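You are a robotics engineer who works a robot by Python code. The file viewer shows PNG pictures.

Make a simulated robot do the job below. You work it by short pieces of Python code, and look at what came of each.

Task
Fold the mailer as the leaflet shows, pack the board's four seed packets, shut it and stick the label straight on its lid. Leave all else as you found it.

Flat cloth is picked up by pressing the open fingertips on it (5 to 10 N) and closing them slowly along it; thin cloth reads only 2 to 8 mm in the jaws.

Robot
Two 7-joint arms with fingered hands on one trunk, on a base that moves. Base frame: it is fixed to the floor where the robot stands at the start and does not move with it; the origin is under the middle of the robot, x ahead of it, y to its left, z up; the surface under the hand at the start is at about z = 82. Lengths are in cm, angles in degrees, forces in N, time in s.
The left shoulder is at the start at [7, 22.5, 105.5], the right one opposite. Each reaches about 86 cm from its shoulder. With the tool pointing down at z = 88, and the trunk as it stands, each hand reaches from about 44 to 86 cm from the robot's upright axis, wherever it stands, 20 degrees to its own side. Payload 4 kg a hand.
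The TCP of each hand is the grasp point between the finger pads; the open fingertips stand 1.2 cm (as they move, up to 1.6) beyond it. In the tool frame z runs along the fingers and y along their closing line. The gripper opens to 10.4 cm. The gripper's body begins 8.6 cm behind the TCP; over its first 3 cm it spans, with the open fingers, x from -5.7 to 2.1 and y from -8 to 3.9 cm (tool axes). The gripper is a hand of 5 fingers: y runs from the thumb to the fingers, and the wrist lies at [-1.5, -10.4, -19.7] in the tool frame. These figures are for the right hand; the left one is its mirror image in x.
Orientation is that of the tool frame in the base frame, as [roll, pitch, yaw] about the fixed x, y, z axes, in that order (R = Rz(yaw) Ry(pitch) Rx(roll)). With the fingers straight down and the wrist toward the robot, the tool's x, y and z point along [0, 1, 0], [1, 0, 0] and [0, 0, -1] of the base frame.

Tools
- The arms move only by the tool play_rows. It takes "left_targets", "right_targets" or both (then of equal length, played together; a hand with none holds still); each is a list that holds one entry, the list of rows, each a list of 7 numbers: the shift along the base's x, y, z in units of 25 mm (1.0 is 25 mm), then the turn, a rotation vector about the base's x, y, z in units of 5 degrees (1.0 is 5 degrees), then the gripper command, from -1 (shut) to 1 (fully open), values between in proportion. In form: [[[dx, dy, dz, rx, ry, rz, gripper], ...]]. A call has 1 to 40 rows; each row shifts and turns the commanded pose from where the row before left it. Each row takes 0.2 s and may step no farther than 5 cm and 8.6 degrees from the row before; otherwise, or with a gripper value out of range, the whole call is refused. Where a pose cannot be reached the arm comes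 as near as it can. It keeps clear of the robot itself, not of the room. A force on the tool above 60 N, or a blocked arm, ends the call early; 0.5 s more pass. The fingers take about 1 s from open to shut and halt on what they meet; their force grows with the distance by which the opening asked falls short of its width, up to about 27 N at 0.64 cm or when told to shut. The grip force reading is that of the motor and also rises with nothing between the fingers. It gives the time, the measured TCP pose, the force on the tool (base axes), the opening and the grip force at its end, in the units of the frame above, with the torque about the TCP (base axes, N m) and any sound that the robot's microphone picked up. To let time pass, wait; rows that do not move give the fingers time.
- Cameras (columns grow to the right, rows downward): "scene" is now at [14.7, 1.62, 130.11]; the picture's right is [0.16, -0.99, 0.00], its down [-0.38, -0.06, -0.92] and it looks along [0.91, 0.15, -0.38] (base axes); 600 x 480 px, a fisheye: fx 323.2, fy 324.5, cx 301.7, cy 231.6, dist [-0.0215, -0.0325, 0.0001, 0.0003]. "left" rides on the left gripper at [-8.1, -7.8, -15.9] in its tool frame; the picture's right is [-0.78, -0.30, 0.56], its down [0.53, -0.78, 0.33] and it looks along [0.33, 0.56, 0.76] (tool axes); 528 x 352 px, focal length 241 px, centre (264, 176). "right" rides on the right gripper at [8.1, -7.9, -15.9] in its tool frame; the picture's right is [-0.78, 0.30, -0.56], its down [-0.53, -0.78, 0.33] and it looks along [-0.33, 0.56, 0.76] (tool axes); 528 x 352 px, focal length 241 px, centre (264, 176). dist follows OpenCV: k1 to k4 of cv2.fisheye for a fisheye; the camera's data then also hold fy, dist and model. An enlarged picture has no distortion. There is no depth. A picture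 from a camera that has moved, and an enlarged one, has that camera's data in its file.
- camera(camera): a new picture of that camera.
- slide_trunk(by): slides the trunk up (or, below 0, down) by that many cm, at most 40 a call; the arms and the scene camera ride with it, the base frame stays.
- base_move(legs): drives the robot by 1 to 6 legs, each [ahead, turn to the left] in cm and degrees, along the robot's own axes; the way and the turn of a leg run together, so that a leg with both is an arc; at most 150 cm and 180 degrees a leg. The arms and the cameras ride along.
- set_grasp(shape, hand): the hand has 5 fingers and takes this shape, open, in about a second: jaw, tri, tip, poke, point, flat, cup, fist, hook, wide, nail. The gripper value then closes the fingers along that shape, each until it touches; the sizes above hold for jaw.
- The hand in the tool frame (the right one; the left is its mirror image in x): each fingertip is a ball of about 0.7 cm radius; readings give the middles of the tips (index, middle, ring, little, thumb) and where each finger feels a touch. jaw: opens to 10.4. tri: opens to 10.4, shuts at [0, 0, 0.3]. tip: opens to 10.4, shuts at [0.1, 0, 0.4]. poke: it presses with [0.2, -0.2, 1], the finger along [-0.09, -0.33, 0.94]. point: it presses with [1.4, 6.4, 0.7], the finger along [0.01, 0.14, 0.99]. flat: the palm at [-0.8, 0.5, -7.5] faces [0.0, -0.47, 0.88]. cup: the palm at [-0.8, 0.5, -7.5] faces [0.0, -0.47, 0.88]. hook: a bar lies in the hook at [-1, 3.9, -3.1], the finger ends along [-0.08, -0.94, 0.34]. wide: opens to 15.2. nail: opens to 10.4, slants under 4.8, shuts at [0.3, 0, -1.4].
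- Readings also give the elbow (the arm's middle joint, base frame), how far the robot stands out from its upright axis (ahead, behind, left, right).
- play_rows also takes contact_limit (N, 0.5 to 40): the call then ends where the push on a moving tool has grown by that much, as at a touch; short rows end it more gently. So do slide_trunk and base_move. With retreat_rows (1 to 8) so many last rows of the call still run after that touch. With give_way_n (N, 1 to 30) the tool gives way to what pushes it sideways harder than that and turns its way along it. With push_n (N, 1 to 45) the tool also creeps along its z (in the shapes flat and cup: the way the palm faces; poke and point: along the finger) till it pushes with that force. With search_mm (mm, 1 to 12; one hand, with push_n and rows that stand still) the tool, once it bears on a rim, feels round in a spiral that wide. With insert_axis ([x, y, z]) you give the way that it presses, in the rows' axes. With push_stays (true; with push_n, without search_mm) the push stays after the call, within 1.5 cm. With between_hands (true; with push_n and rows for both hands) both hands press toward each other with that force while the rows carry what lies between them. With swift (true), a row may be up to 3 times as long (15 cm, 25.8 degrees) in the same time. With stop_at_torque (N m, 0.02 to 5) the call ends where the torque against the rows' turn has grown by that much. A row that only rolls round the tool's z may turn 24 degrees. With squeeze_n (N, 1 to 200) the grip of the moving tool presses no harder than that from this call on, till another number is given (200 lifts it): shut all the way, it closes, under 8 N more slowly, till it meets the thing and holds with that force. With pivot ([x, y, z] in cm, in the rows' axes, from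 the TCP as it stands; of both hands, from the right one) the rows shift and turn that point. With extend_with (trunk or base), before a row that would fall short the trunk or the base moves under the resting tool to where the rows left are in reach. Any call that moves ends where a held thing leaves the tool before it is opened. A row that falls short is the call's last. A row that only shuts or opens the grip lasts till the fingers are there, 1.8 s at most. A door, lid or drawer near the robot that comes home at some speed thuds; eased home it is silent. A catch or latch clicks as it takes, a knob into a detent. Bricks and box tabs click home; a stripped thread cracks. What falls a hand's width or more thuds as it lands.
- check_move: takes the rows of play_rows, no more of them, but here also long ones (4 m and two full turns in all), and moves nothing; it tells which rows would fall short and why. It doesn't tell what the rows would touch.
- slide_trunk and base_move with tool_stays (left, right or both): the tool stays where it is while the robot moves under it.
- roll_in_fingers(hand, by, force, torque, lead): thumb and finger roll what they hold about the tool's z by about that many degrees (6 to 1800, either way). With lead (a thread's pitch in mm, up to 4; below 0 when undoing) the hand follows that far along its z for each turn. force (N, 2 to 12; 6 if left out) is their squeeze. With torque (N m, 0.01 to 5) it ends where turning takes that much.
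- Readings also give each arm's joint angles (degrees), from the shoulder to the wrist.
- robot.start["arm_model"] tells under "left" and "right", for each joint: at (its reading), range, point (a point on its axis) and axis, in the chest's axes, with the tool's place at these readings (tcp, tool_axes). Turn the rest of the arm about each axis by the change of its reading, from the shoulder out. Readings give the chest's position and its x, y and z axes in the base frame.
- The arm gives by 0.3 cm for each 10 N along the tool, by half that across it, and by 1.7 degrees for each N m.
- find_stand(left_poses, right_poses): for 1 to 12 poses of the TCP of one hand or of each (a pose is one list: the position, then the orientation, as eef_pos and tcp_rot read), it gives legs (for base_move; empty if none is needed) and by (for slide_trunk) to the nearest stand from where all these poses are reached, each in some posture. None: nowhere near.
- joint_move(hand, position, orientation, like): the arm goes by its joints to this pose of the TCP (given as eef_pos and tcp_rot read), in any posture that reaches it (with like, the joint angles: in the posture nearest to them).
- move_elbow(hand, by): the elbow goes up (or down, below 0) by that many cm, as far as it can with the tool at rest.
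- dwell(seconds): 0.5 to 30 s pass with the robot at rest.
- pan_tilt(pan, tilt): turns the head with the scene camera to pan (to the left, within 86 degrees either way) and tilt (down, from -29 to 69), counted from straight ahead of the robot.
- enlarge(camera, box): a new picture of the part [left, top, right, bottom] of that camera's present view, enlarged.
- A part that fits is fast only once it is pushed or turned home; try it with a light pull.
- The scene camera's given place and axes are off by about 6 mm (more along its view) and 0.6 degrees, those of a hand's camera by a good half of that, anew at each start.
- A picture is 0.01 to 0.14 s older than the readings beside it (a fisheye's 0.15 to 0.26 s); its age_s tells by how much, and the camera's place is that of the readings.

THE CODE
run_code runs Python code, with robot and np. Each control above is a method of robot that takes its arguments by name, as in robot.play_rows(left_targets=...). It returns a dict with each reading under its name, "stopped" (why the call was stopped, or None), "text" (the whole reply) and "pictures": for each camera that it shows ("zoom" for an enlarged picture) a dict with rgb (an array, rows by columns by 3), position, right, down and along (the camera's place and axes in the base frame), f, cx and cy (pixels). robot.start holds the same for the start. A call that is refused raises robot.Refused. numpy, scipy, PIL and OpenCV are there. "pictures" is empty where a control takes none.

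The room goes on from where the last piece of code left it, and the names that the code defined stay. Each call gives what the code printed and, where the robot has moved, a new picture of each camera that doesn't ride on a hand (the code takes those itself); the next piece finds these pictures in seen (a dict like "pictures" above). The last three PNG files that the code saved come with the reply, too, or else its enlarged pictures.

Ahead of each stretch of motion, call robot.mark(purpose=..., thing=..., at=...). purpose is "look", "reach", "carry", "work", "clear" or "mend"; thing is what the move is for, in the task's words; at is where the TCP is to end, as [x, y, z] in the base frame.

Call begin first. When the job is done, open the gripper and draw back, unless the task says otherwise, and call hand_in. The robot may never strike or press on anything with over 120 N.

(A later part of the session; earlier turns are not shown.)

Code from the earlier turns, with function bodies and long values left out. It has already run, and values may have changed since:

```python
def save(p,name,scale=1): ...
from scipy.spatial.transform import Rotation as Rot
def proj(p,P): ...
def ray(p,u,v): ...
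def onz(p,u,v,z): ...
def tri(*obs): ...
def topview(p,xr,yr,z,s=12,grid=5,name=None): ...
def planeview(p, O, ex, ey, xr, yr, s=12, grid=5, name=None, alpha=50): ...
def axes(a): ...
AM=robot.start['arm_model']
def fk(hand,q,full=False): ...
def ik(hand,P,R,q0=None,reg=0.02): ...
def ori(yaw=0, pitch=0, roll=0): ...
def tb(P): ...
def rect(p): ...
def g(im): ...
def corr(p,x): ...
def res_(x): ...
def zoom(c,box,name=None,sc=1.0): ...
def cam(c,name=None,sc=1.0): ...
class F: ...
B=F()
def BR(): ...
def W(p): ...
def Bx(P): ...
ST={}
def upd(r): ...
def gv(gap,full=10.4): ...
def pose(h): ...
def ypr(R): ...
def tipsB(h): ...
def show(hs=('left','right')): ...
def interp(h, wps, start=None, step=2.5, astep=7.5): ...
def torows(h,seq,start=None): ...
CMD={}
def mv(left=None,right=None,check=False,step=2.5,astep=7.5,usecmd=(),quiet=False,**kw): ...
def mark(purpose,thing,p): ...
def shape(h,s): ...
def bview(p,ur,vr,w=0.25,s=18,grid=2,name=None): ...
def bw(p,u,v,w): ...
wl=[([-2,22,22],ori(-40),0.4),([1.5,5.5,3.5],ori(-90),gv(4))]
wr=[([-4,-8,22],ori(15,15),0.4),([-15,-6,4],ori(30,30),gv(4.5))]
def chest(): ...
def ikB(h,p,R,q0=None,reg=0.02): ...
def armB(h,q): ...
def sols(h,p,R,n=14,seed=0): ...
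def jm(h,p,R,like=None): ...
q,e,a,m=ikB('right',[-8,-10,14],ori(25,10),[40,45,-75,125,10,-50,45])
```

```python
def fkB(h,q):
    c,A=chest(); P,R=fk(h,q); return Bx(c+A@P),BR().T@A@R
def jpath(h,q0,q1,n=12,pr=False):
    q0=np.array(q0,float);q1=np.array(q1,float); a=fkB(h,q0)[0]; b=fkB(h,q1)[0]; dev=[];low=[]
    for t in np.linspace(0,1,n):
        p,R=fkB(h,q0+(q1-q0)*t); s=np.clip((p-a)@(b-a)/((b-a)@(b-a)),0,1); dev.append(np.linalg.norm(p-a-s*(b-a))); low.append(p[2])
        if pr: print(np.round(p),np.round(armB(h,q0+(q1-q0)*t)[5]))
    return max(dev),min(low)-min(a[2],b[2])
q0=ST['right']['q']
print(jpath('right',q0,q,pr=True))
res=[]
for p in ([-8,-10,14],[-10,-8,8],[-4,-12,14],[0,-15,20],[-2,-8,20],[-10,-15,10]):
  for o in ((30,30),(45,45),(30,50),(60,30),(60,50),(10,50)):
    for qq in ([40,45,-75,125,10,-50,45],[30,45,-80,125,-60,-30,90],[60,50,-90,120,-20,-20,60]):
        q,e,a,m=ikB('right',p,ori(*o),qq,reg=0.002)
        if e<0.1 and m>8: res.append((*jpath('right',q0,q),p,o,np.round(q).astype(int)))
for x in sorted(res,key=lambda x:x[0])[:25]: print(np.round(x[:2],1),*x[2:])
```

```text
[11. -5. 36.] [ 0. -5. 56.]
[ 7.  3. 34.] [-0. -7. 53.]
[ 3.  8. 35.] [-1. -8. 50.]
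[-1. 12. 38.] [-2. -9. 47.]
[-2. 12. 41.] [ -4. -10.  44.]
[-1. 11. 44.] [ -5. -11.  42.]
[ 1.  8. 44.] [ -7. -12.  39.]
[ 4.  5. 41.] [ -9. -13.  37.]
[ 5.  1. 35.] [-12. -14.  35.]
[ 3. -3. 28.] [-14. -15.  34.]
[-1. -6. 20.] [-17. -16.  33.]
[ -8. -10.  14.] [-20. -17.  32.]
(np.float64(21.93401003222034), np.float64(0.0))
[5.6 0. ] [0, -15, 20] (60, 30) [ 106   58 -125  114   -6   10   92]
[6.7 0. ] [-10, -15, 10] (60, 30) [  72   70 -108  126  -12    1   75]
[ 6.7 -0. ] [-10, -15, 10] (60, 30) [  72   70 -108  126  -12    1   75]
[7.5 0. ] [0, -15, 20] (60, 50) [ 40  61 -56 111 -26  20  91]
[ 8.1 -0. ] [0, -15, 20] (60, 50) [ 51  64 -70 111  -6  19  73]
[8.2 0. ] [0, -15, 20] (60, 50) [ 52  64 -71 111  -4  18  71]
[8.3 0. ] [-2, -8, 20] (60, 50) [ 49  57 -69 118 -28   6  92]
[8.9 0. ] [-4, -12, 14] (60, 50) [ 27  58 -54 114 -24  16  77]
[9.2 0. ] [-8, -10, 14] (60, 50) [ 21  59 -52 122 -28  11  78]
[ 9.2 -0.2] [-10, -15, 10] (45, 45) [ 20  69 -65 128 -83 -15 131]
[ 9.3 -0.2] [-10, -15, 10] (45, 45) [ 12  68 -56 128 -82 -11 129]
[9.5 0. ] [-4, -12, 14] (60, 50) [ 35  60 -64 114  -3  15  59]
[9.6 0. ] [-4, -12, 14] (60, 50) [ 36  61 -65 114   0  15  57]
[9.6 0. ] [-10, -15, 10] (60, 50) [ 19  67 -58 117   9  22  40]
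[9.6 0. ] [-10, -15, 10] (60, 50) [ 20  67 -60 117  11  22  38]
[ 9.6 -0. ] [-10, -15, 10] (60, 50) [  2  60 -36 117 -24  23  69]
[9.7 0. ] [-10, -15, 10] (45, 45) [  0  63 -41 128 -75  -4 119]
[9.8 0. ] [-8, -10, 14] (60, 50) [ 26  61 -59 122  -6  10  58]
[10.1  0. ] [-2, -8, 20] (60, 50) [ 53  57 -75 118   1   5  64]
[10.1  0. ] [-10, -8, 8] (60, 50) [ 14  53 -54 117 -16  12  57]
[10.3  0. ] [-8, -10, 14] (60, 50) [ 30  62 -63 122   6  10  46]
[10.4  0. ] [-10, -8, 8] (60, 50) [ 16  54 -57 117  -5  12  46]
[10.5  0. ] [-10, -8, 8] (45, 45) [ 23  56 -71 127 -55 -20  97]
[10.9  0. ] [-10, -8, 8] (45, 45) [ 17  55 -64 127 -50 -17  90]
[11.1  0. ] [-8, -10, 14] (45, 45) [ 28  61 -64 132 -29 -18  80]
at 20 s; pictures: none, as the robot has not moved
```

```python
q,e,a,m=ikB('right',[-10,-8,9],ori(40,38),[25,56,-70,127,-20,-25,70],reg=0.002); print(np.round(q),e,a,m,jpath('right',q0,q))
jm('right',[-10,-8,9],ori(40,38),q)
wl=[([-2,22,22],ori(-40),0.4),([1.5,5.5,3.5],ori(-90),gv(4))]; wr=[([-15.5,-6,3],ori(30,30),gv(4.5),14)]
mv(left=wl,right=wr,check=True,step=3.5)
```

```text
[ 17.  52. -61. 133. -17. -29.  59.] 0.00015147411165275832 0.00015438471055104008 11.235298712417006 (np.float64(14.382165135210665), np.float64(0.0))
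t 25.5 stopped: None
 right: p [-9.96 -7.93  8.98] ypr [40.  38.1  0. ] F [ 0.2 -0.6  0.4] gap 9.75 gf 0.1 idx [-6.28 -4.99 12.42] thumb [-13.47 -10.86   5.2 ] q [ 14  51 -58 132 -15 -28  55]
14 rows: every row is in reach
left fingertips at the last pose, as now bent (base frame): [[57.9, 26.0, 85.1], [59.5, 25.4, 85.0], [61.0, 24.8, 85.4], [62.6, 24.6, 87.3], [62.1, 36.9, 85.2]]
right fingertips at the last pose, as now bent (base frame): [[45.6, 26.7, 87.6], [38.1, 24.2, 88.8], [37.8, 22.5, 89.3], [37.6, 21.4, 89.9], [35.6, 24.6, 81.7]]
at 26 s; pictures: scene
```

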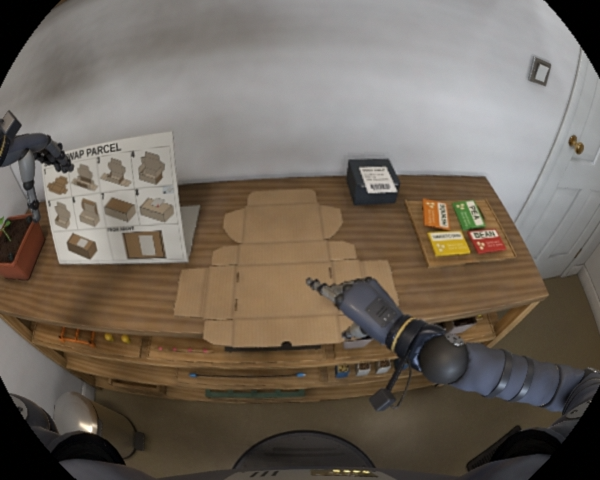

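```python
mark('reach','mailer floor and front wall',[1.5,5.5,3.5])
r=mv(left=wl,right=wr,step=3.5)
print(ST['right']['tips'],ST['left']['tips'])
Lp=cam('left','a.png',2); Rp=cam('right','b.png',2); Sp=zoom('scene',[200,230,400,400],'c.png',1.6)
```

```text
t 29.0 stopped: None
  > left joints allow a turn about the tool's z of: [140.0, -140.0]
  > right joints allow a turn about the tool's z of: [80.0, -100.0]
 left: p [1.35 5.34 3.25] ypr [-89.9  -0.   -0.2] F [-1.4  0.9  0.4] gap 4.03 gf 0.0 idx [0.75 2.61 2.88] thumb [1.35 8.06 2.98] q [ 41  32 -46  91  76 -75 -48]
 right: p [-15.48  -5.85   2.74] ypr [30.  30.  -0.3] F [ 0.3 -0.7 -0.8] gap 4.25 gf 0.0 idx [-13.96  -4.81   5.32] thumb [-18.32  -7.34   2.56] q [  0  41 -61 133 -30 -44  54]
[[ 0.13  2.88 -1.32]
 [-0.85 -0.43 -4.67]
 [-2.48 -0.75 -5.63]
 [-3.72 -0.78 -6.24]
 [ 0.13 -2.87 -1.45]] [[-0.6   2.73  0.37]
 [ 1.08  2.65  0.4 ]
 [ 2.72  2.7   0.  ]
 [ 4.19  3.04 -1.24]
 [ 0.01 -2.72  0.27]]
at 29 s; pictures: scene, a.png, b.png, c.png
```

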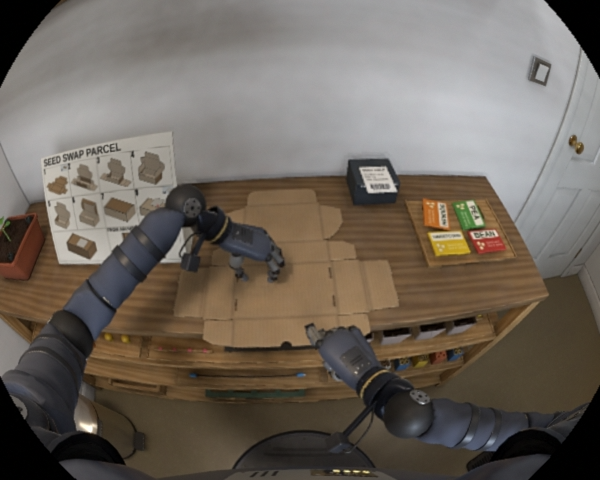

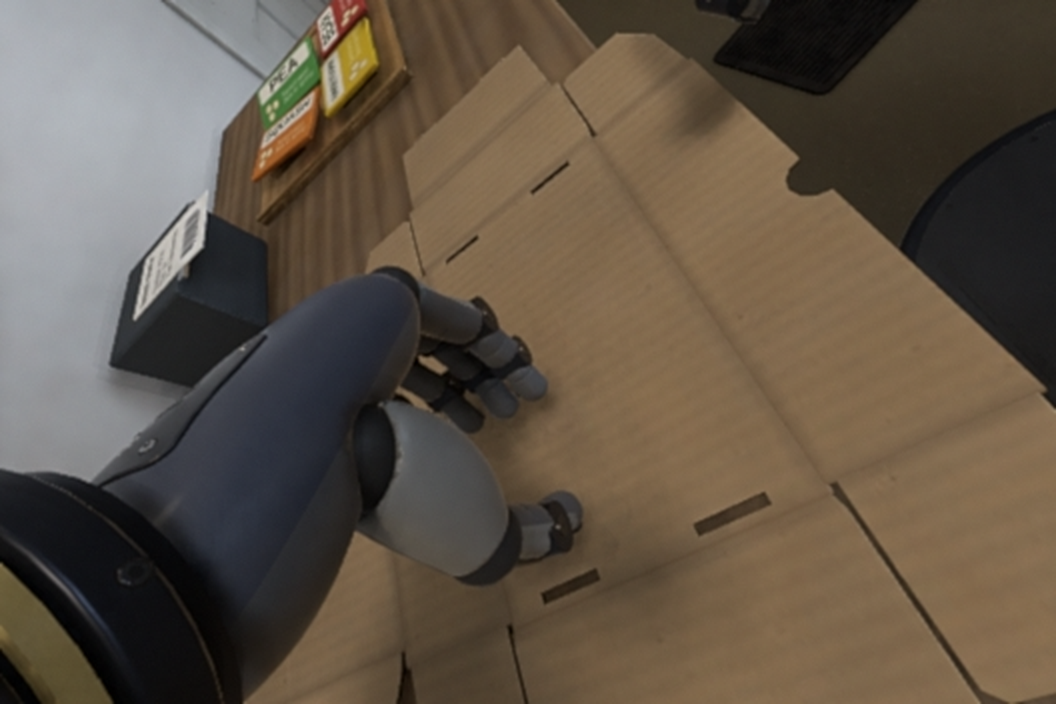

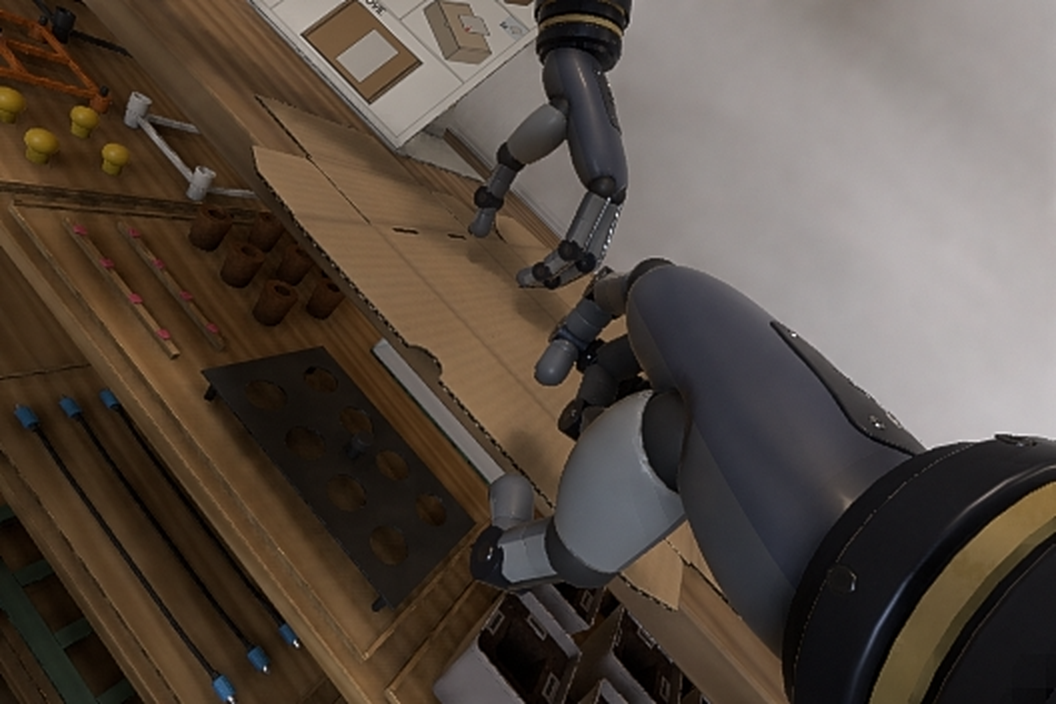

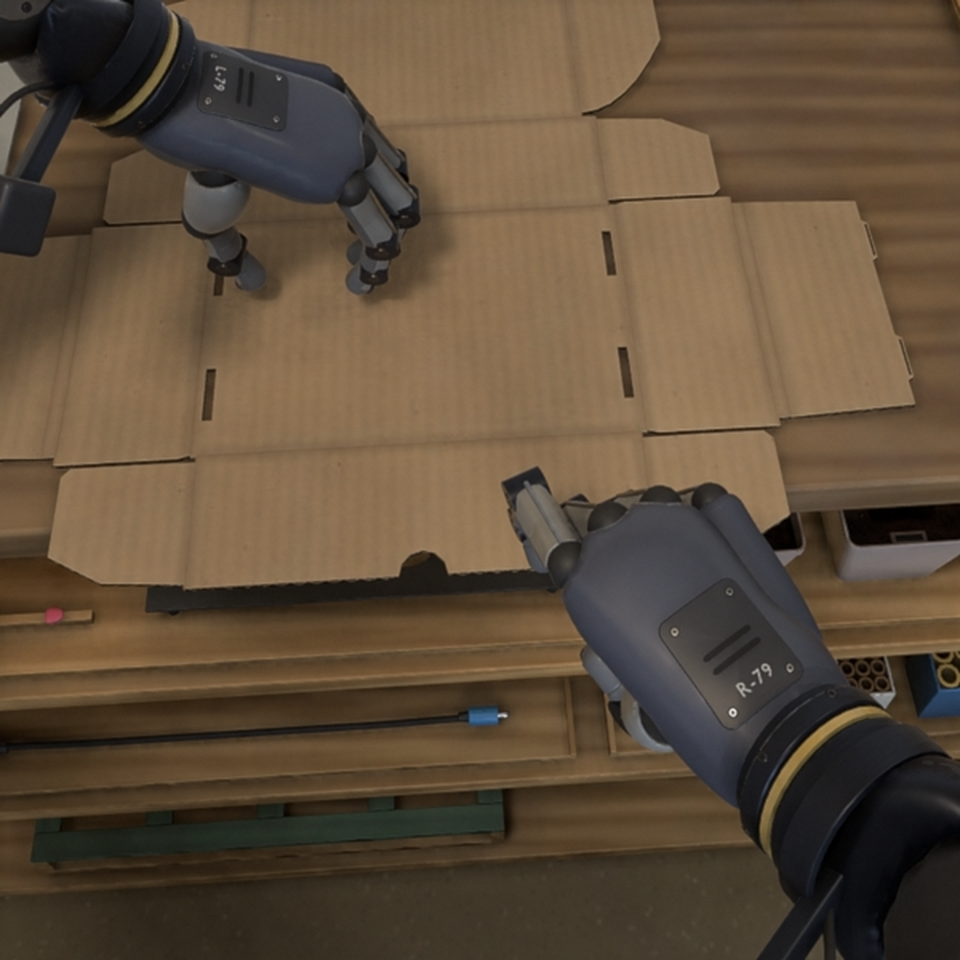

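```python
def handview(h,p,x=0.13,name=None,s=45,zr=(-3,12),yr=(-9,8)):
    P,R=ST[h]['P'],ST[h]['R']
    im=planeview(p,P+x*R[:,0],-R[:,2],-R[:,1],zr,yr,s,1,name,40); return im
Zh=zoom('right',[220,110,400,310])
handview('right',Zh,name='a.png')
Zl=zoom('right',[220,10,330,160],'b.png',1.6)
```

```text
at 29 s; pictures: a.png, b.png
```

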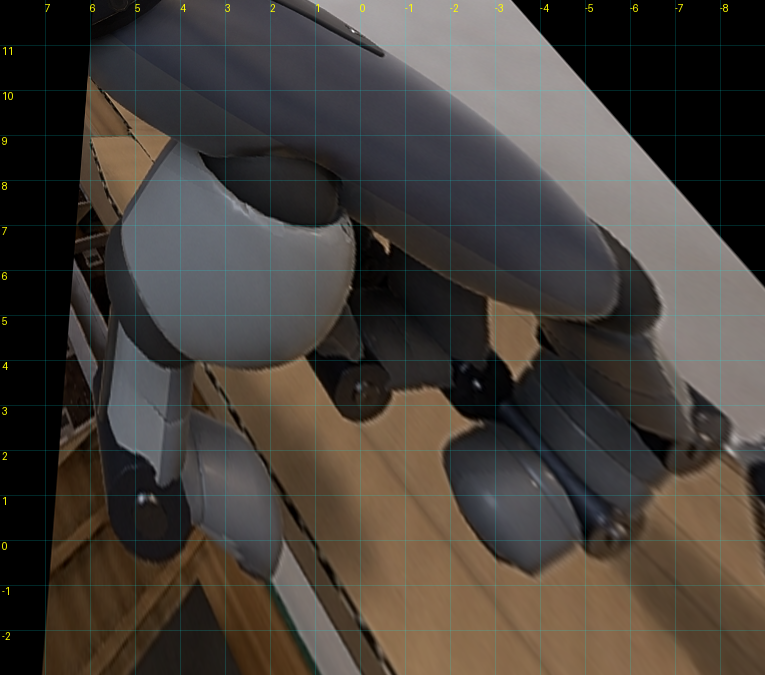

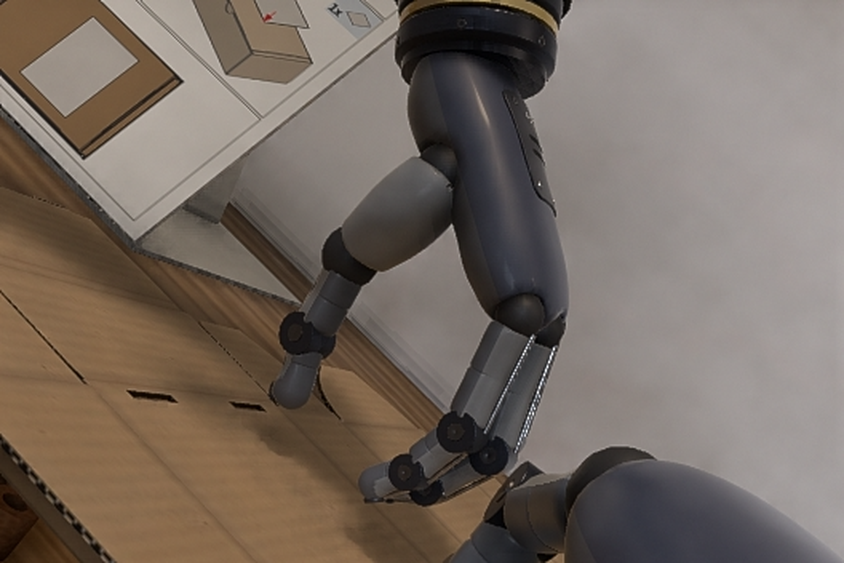

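```python
mark('work','hold the mailer floor down',[1.5,5.5,1.3])
r=mv(left=[([1.5,5.5,1.7],ori(-90),None,2),(None,None,None,5)],push_n=12,push_stays=True)
print(tipsB('left'))
```

```text
t 30.7 stopped: None
  > left_mean force: [0.26, 0.54, 14.59]
  > left_still pressing with: 12
  > left_touch: [[-0.96, 2.89, 1.13], -, -, -, [-0.42, -3.24, 1.2]]
  > right_mean force: [0.16, -0.1, 0.26]
  > left joints allow a turn about the tool's z of: [140.0, -150.0]
 left: p [1.74 5.29 1.54] ypr [-89.8  -0.    0.5] F [ 0.6  1.  12. ] gap 3.88 gf 0.0 idx [1.15 2.56 1.16] thumb [1.73 8.05 1.22] q [ 40  31 -46  89  76 -74 -50]
[[1.14824596 2.55985231 1.16477817]
 [2.8281543  2.64571681 1.14943989]
 [4.46476581 2.60142938 1.56373618]
 [5.92506686 2.26652474 2.81651697]
 [1.72861946 8.05191165 1.22001218]]
at 31 s; pictures: scene
```

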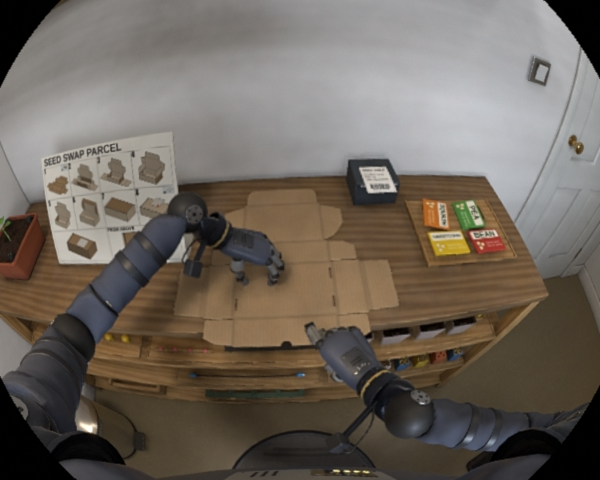

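```python
B.o[2]=82.0
TH=np.array([0.13,-2.87,-1.45]); IX=np.array([0.13,2.88,-1.32])
def at(t,R,off): return np.asarray(t,float)-R@np.asarray(off)
def frontpt(th,r=5.0,d=0.95,v=-7.3):
    a=np.radians(th); return np.array([-6.7-r*np.cos(a)-d*np.sin(a),v,0.15+r*np.sin(a)-d*np.cos(a)])
R0_=ori(30,30)
wp=[(at([-15.5,-7.3,-1.1],R0_,TH),R0_,None,3),(at([-12.2,-7.3,-1.2],R0_,TH),R0_,None,2)]
for th in range(10,91,10):
    R=ori(30-20*th/90,30-10*th/90); wp.append((at(frontpt(th,5.3-0.4*th/90),R,TH),R,None,1))
wp.append((None,None,None,3))
mv(right=wp,check=True)
mark('work','fold up the mailer front wall',wp[-2][0])
r=mv(right=wp); show(('left',))
Sp=zoom('scene',[170,200,410,400],'c.png',1.6); Lp=cam('left','a.png',2)
```

```text
17 rows: every row is in reach
right fingertips at the last pose, as now bent (base frame): [[53.0, 21.1, 89.2], [48.6, 20.7, 91.1], [47.9, 19.2, 91.8], [47.4, 18.1, 92.4], [47.5, 21.9, 87.2]]
t 34.6 stopped: None
  > left_mean force: [3.03, -1.14, 10.06]
  > left_still pressing with: 12
  > left_touch: [[-1.04, 2.97, 1.2], -, -, -, [-0.28, -3.18, 1.16]]
  > right_mean force: [-3.72, -1.89, -3.23]
  > right_touch: [-, -, -, -, [0.13, -2.46, -1.48]]
  > right joints allow a turn about the tool's z of: [70.0, -300.0]
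 right: p [-4.74 -6.99  4.76] ypr [10.3 19.9  0.4] F [-3.  -2.9 -2.7] gap 4.38 gf 0.1 idx [-2.54 -6.47  6.98] thumb [-8.08 -7.35  5.19] q [ 17  25 -56 124 -14 -73  51]
t 34.6 stopped: None
  > left_mean force: [3.03, -1.14, 10.06]
  > left_still pressing with: 12
  > left_touch: [[-1.04, 2.97, 1.2], -, -, -, [-0.28, -3.18, 1.16]]
  > right_mean force: [-3.72, -1.89, -3.23]
  > right_touch: [-, -, -, -, [0.13, -2.46, -1.48]]
  > right joints allow a turn about the tool's z of: [70.0, -300.0]
 left: p [1.87 5.38 1.55] ypr [-89.7   0.6   0.6] F [ 3.  -0.6 10.6] gap 4.1 gf 0.1 idx [1.31 2.56 1.19] thumb [1.94 8.2  1.27] q [ 39  31 -46  89  76 -73 -51]
at 35 s; pictures: scene, c.png, a.png
```

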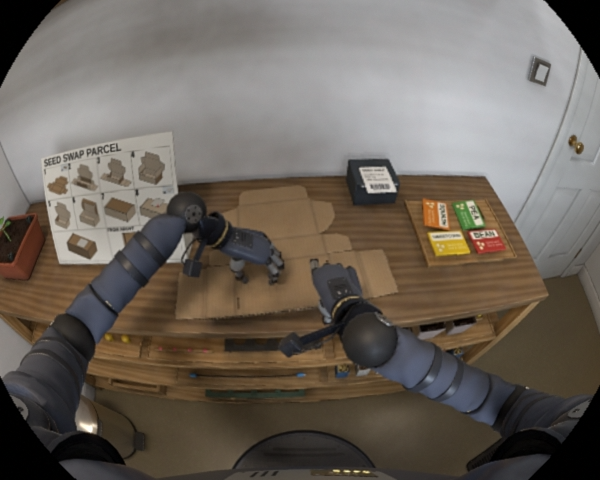

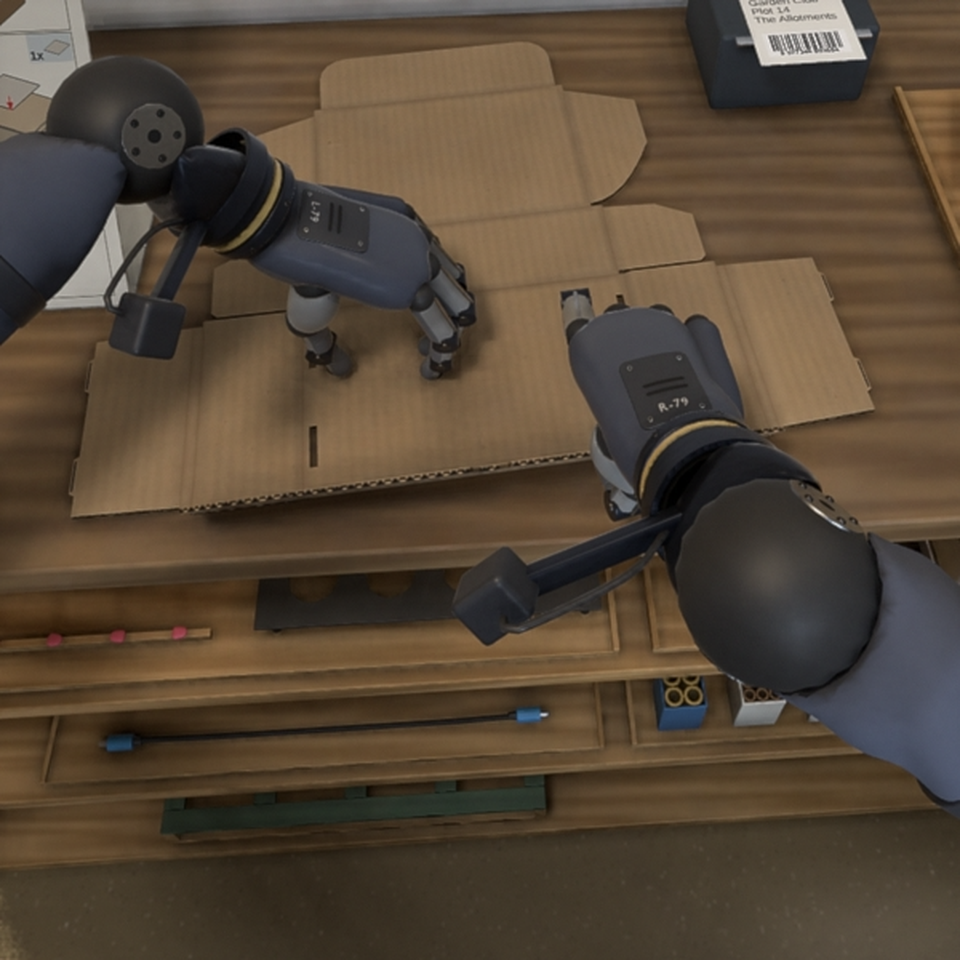

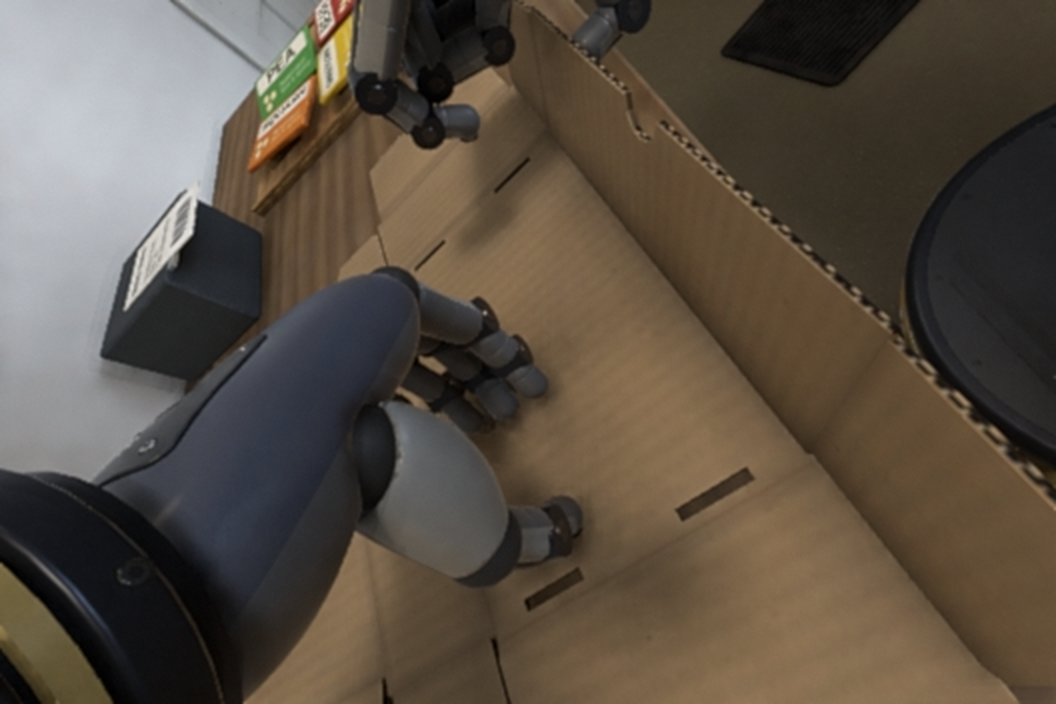

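```python
bview(Sp,(-14,36),(-28,28),0.28,18,2,'a.png')
Rp=cam('right','b.png',2)
```

```text
at 35 s; pictures: a.png, b.png
```

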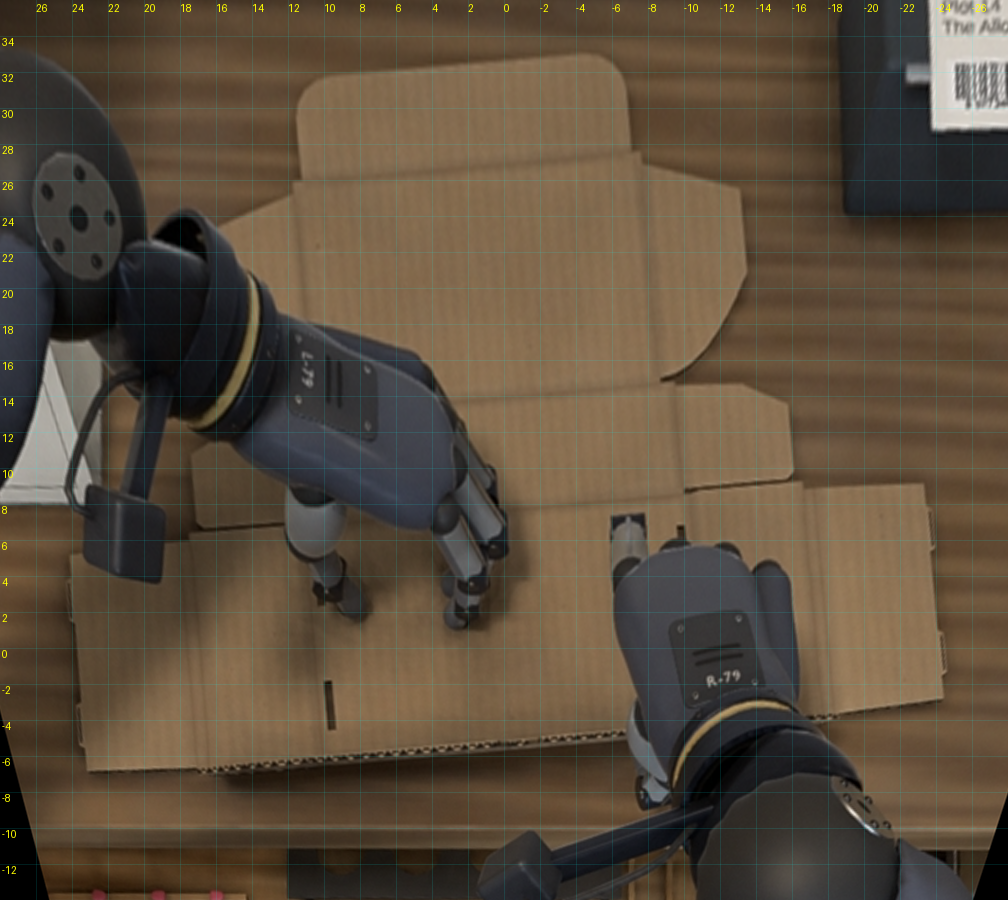

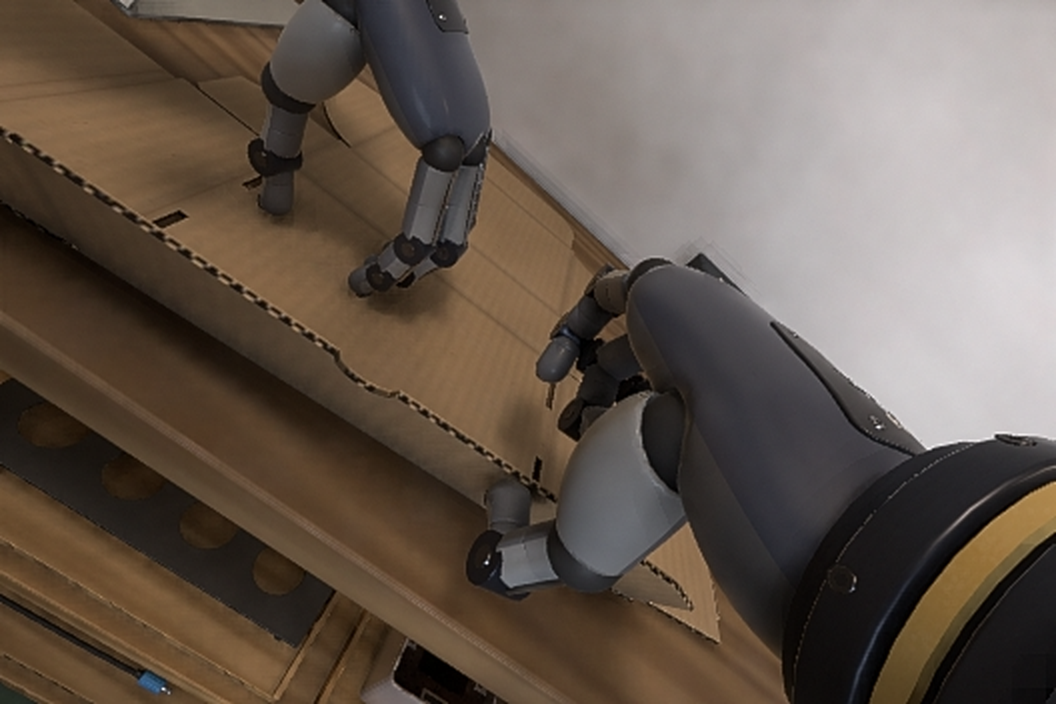

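```python
def reframe(du,dv,da):
    old={h:(W(CMD[h][0]),BR()@CMD[h][1]) for h in CMD}
    B.o=W([du,dv,0]); B.a+=da
    for h,(P,R) in old.items(): CMD[h]=(Bx(P),BR().T@R)
reframe(1.17,-0.03,4.9)
mark('work','hold the mailer floor down',pose('left')[0])
r=mv(left=[(None,None,None,3)],push_n=26,push_stays=True)
v0=tipsB('right')[4][1]; print(tipsB('right')[4])
wp=[]
for th,rr in ((78,5.6),(88,5.5),(98,5.4),(108,5.4),(118,5.4),(124,5.4)):
    R=ori(5,20); wp.append((at(frontpt(th,rr,0.9,v0),R,TH),R,None,1))
wp.append((None,None,None,3))
mark('work','fold up the mailer front wall',wp[-2][0])
r=mv(right=wp); show(('left',))
Sp=zoom('scene',[170,200,410,400]); Lp=cam('left','a.png',2); bview(Sp,(-14,36),(-28,28),0.28,18,2,'b.png')
```

```text
t 35.7 stopped: None
  > left_mean force: [2.51, -0.06, 21.54]
  > left_still pressing with: 26
  > left_touch: [[-0.96, 2.82, 1.13], -, -, -, [-0.33, -2.97, 1.12]]
  > right_mean force: [-2.62, -0.29, -3.82]
  > right_touch: [-, -, -, -, [0.11, -2.4, -1.58]]
  > left joints allow a turn about the tool's z of: [140.0, -150.0]
 left: p [0.98 5.24 1.5 ] ypr [-94.4   0.2   0.8] F [ 0.5  2.7 25.5] gap 4.02 gf 5.0 idx [0.16 2.58 1.21] thumb [1.35 7.99 1.27] q [ 40  31 -46  88  75 -73 -51]
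[-9.95342276 -6.62471957  5.13263327]
t 38.0 stopped: None
  > left_mean force: [1.82, -0.45, 25.61]
  > left_still pressing with: 26
  > left_touch: [[-0.89, 2.67, 1.1], [0.73, 2.49, 1.17], -, -, [-0.31, -2.9, 1.08]]
  > right_mean force: [-3.87, 0.86, 0.34]
  > right_touch: [-, -, -, -, [-0.24, -2.43, -0.74]]
  > right joints allow a turn about the tool's z of: [60.0, -260.0]
 right: p [-1.01 -6.51  4.92] ypr [ 4.9 20.3 -0.1] F [-2.6 -0.4  0.9] gap 4.4 gf 0.0 idx [ 1.21 -6.18  7.16] thumb [-4.28 -6.72  5.34] q [ 24  22 -54 115  -9 -70  49]
t 38.0 stopped: None
  > left_mean force: [1.82, -0.45, 25.61]
  > left_still pressing with: 26
  > left_touch: [[-0.89, 2.67, 1.1], [0.73, 2.49, 1.17], -, -, [-0.31, -2.9, 1.08]]
  > right_mean force: [-3.87, 0.86, 0.34]
  > right_touch: [-, -, -, -, [-0.24, -2.43, -0.74]]
  > right joints allow a turn about the tool's z of: [60.0, -260.0]
 left: p [1.04 5.18 1.43] ypr [-94.4   0.3   0.9] F [ 2.4  0.5 27.1] gap 4.09 gf 3.0 idx [0.37 2.69 1.07] thumb [1.32 7.77 1.31] q [ 40  31 -46  88  75 -73 -51]
at 38 s; pictures: scene, a.png, b.png
```

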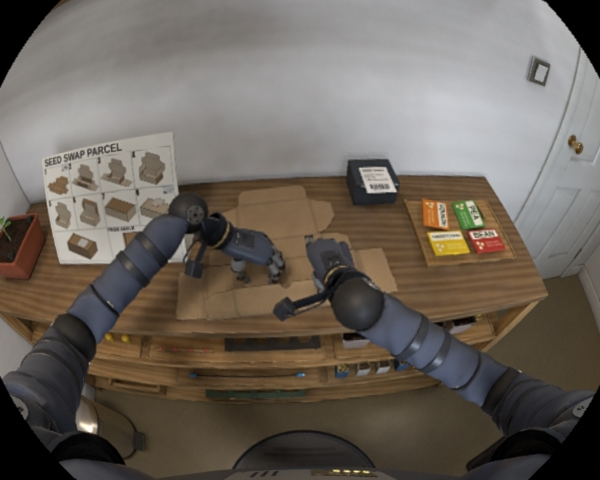

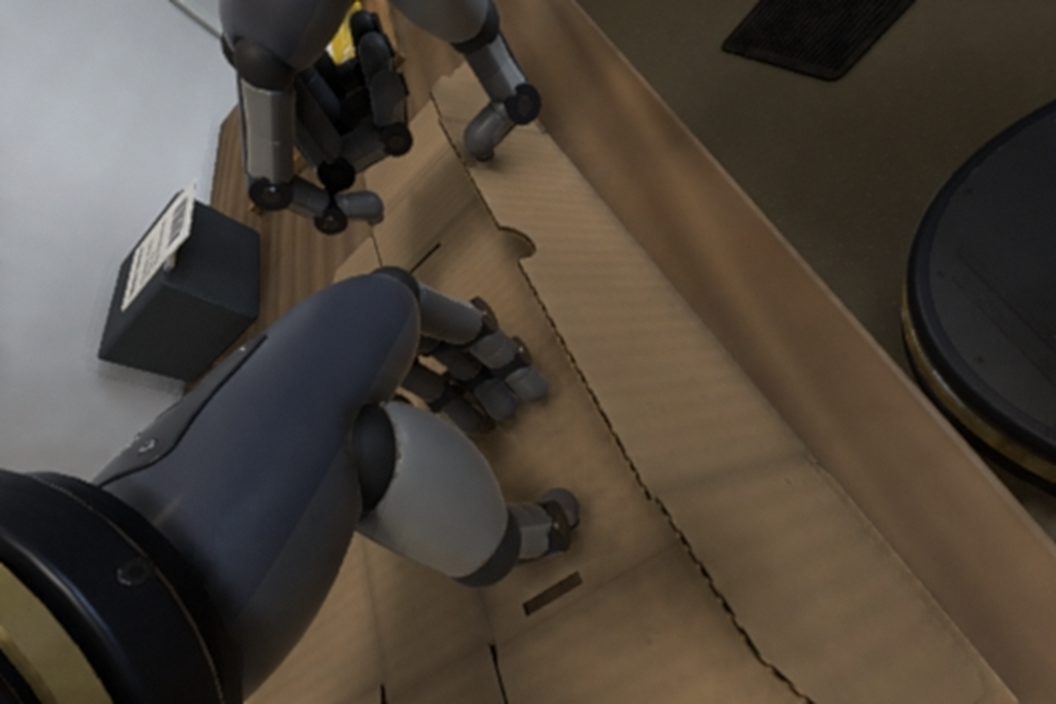

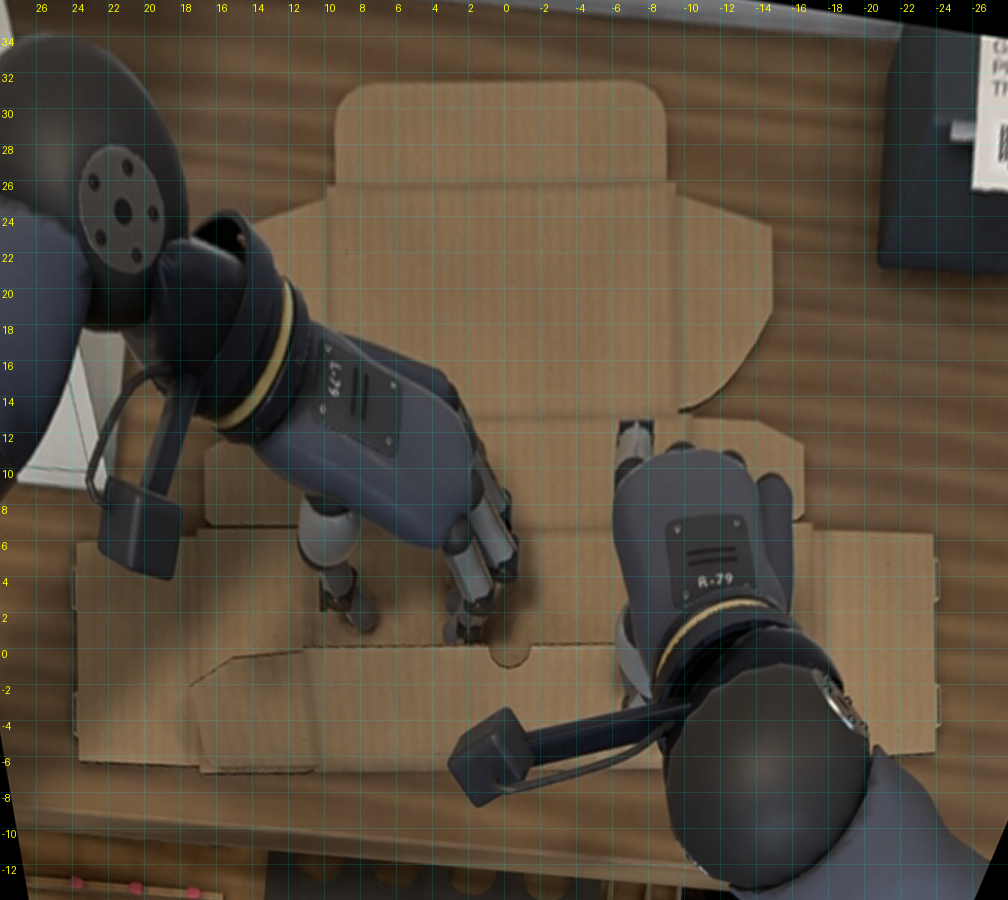

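```python
wp=[]
for th,rr in ((112,5.4),(100,5.4),(88,5.4),(76,5.4)):
    R=ori(5,20); wp.append((at(frontpt(th,rr,0.9,v0),R,TH),R,None,1))
wp.append((None,None,None,3))
mark('clear','mailer front wall',wp[-2][0])
r=mv(right=wp)
Sp=zoom('scene',[170,200,410,400]); Lp=cam('left','a.png',2); bview(Sp,(-14,36),(-28,28),0.28,18,2,'b.png'); print(Bx(Sp['position']))
```

```text
t 40.3 stopped: None
  > left_mean force: [1.07, 0.35, 25.88]
  > left_still pressing with: 26
  > left_touch: [[-0.94, 2.64, 1.13], [0.63, 2.46, 1.13], -, -, [-0.28, -2.85, 1.1]]
  > right_mean force: [-1.05, 0.02, 0.04]
  > right_touch: [-, -, -, -, [0.04, -2.32, -1.47]]
  > right joints allow a turn about the tool's z of: [60.0, -290.0]
 right: p [-5.49 -6.43  4.84] ypr [ 4.9 19.5  0.2] F [-0.7  0.3  0. ] gap 4.39 gf 0.0 idx [-3.23 -6.11  7.05] thumb [-8.85 -6.61  5.25] q [ 19  24 -56 122 -12 -73  51]
[-37.42367385   1.54961315  58.68505758]
at 40 s; pictures: scene, a.png, b.png
```

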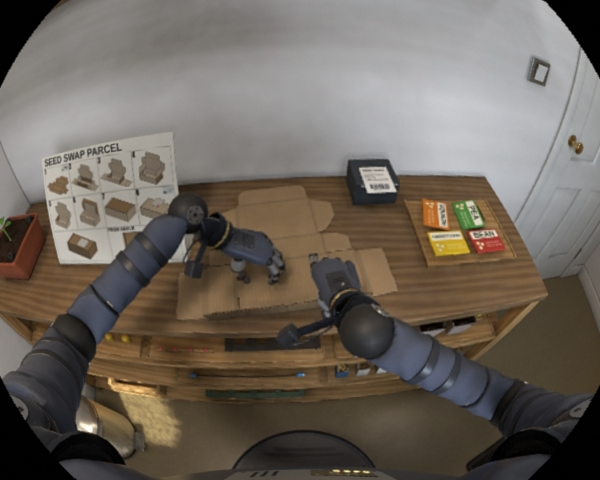

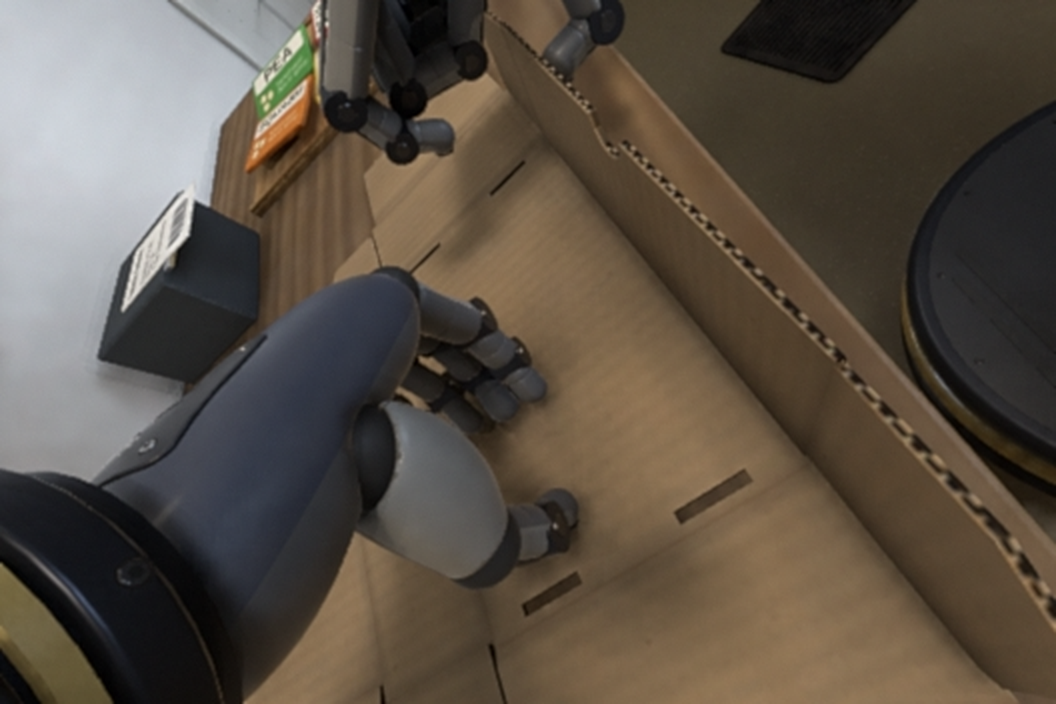

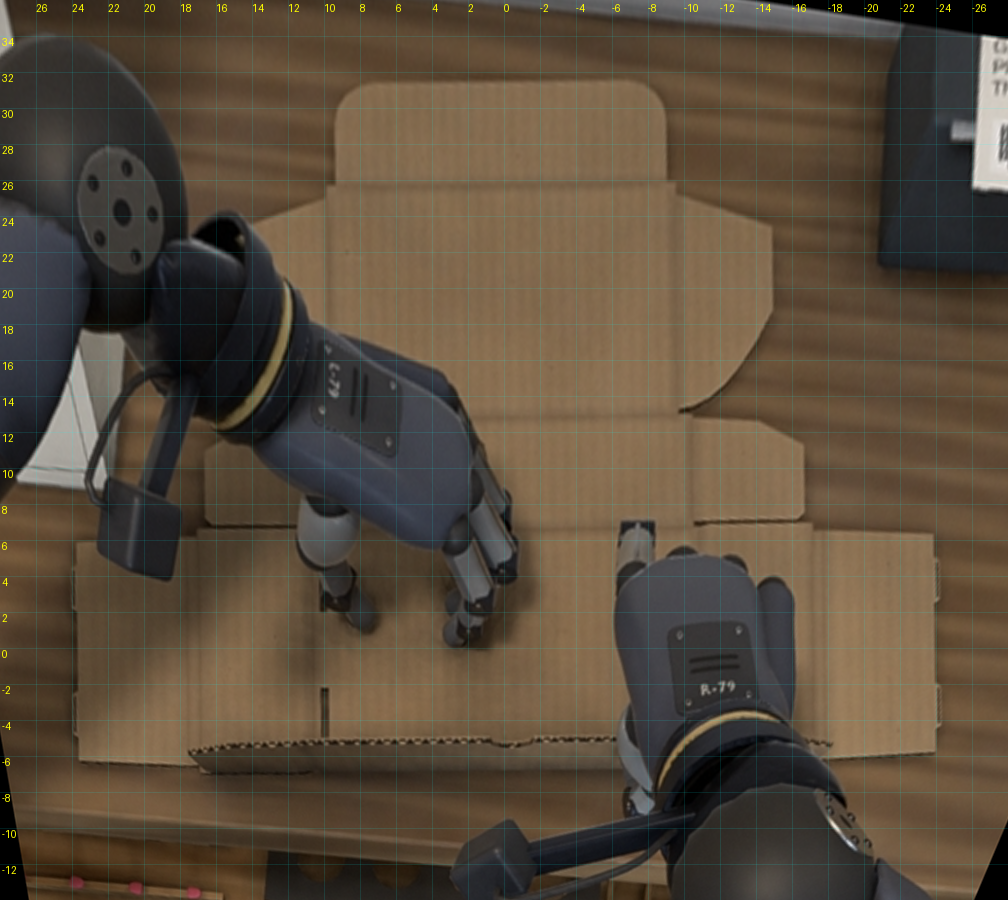

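```python
wp=[]
for th in (92,108,122,134,145,155):
    R=ori(5,20-max(0,th-120)/4); wp.append((at(frontpt(th,5.2,0.95,v0),R,TH),R,None,1))
wp.append((None,None,None,3))
mark('work','crease the mailer front wall',wp[-2][0])
r=mv(right=wp)
Lp=cam('left','a.png',2)
r=upd(robot.dwell(seconds=1.0)); show(('right',))
Sp1=zoom('scene',[170,200,410,400]); bview(Sp1,(-14,14),(-28,28),0.28,18,2,'b.png')
wp=[]
for th in (140,124,108,92,80):
    R=ori(5,20-max(0,th-120)/4); wp.append((at(frontpt(th,5.2,0.95,v0),R,TH),R,None,1))
wp.append((None,None,None,3))
mark('clear','mailer front wall',wp[-2][0])
r=mv(right=wp)
Sp=zoom('scene',[170,200,410,400]); bview(Sp,(-14,14),(-28,28),0.28,18,2,'c.png')
```

```text
t 42.5 stopped: None
  > left_mean force: [4.93, -0.66, 25.17]
  > left_still pressing with: 26
  > left_touch: [[-0.8, 2.64, 1.05], -, -, -, [-0.15, -2.97, 1.09]]
  > right_mean force: [-10.58, 0.76, 12.05]
  > right_touch: [-, -, -, -, [-0.3, -2.47, -0.67]]
  > right joints allow a turn about the tool's z of: [60.0, -220.0]
 right: p [ 0.39 -6.63  3.02] ypr [ 5.  11.3 -0.2] F [-10.   -1.4  11.9] gap 4.44 gf 0.1 idx [ 2.94 -6.27  4.88] thumb [-2.87 -6.8   3.91] q [ 28  19 -53 107   1 -73  45]
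t 43.5 stopped: None
  > left_mean force: [3.66, 0.12, 26.21]
  > left_still pressing with: 26
  > left_touch: [[-0.95, 2.51, 1.09], -, -, -, [-0.21, -2.97, 1.11]]
  > right_mean force: [-10.09, 0.23, 12.01]
  > right_touch: [-, -, -, -, [-0.22, -2.49, -0.75]]
 right: p [ 0.4  -6.63  3.02] ypr [ 5.  11.3 -0.2] F [-10.1  -1.6  12.5] gap 4.44 gf 0.0 idx [ 2.95 -6.27  4.88] thumb [-2.86 -6.8   3.91] q [ 28  19 -53 107   1 -73  45]
t 45.5 stopped: None
  > left_mean force: [1.78, 0.17, 27.22]
  > left_still pressing with: 26
  > left_touch: [[-0.83, 2.57, 1.24], -, -, -, [-0.22, -2.93, 1.13]]
  > right_mean force: [0.03, -0.08, 0.12]
  > right joints allow a turn about the tool's z of: [60.0, -290.0]
 right: p [-4.9  -6.61  3.94] ypr [ 5.  20.  -0.3] F [ 0.5  1.1 -0.3] gap 4.33 gf 0.1 idx [-2.67 -6.27  6.16] thumb [-8.29 -6.85  4.18] q [ 19  24 -56 120 -13 -71  52]
at 46 s; pictures: scene, a.png, b.png, c.png
```

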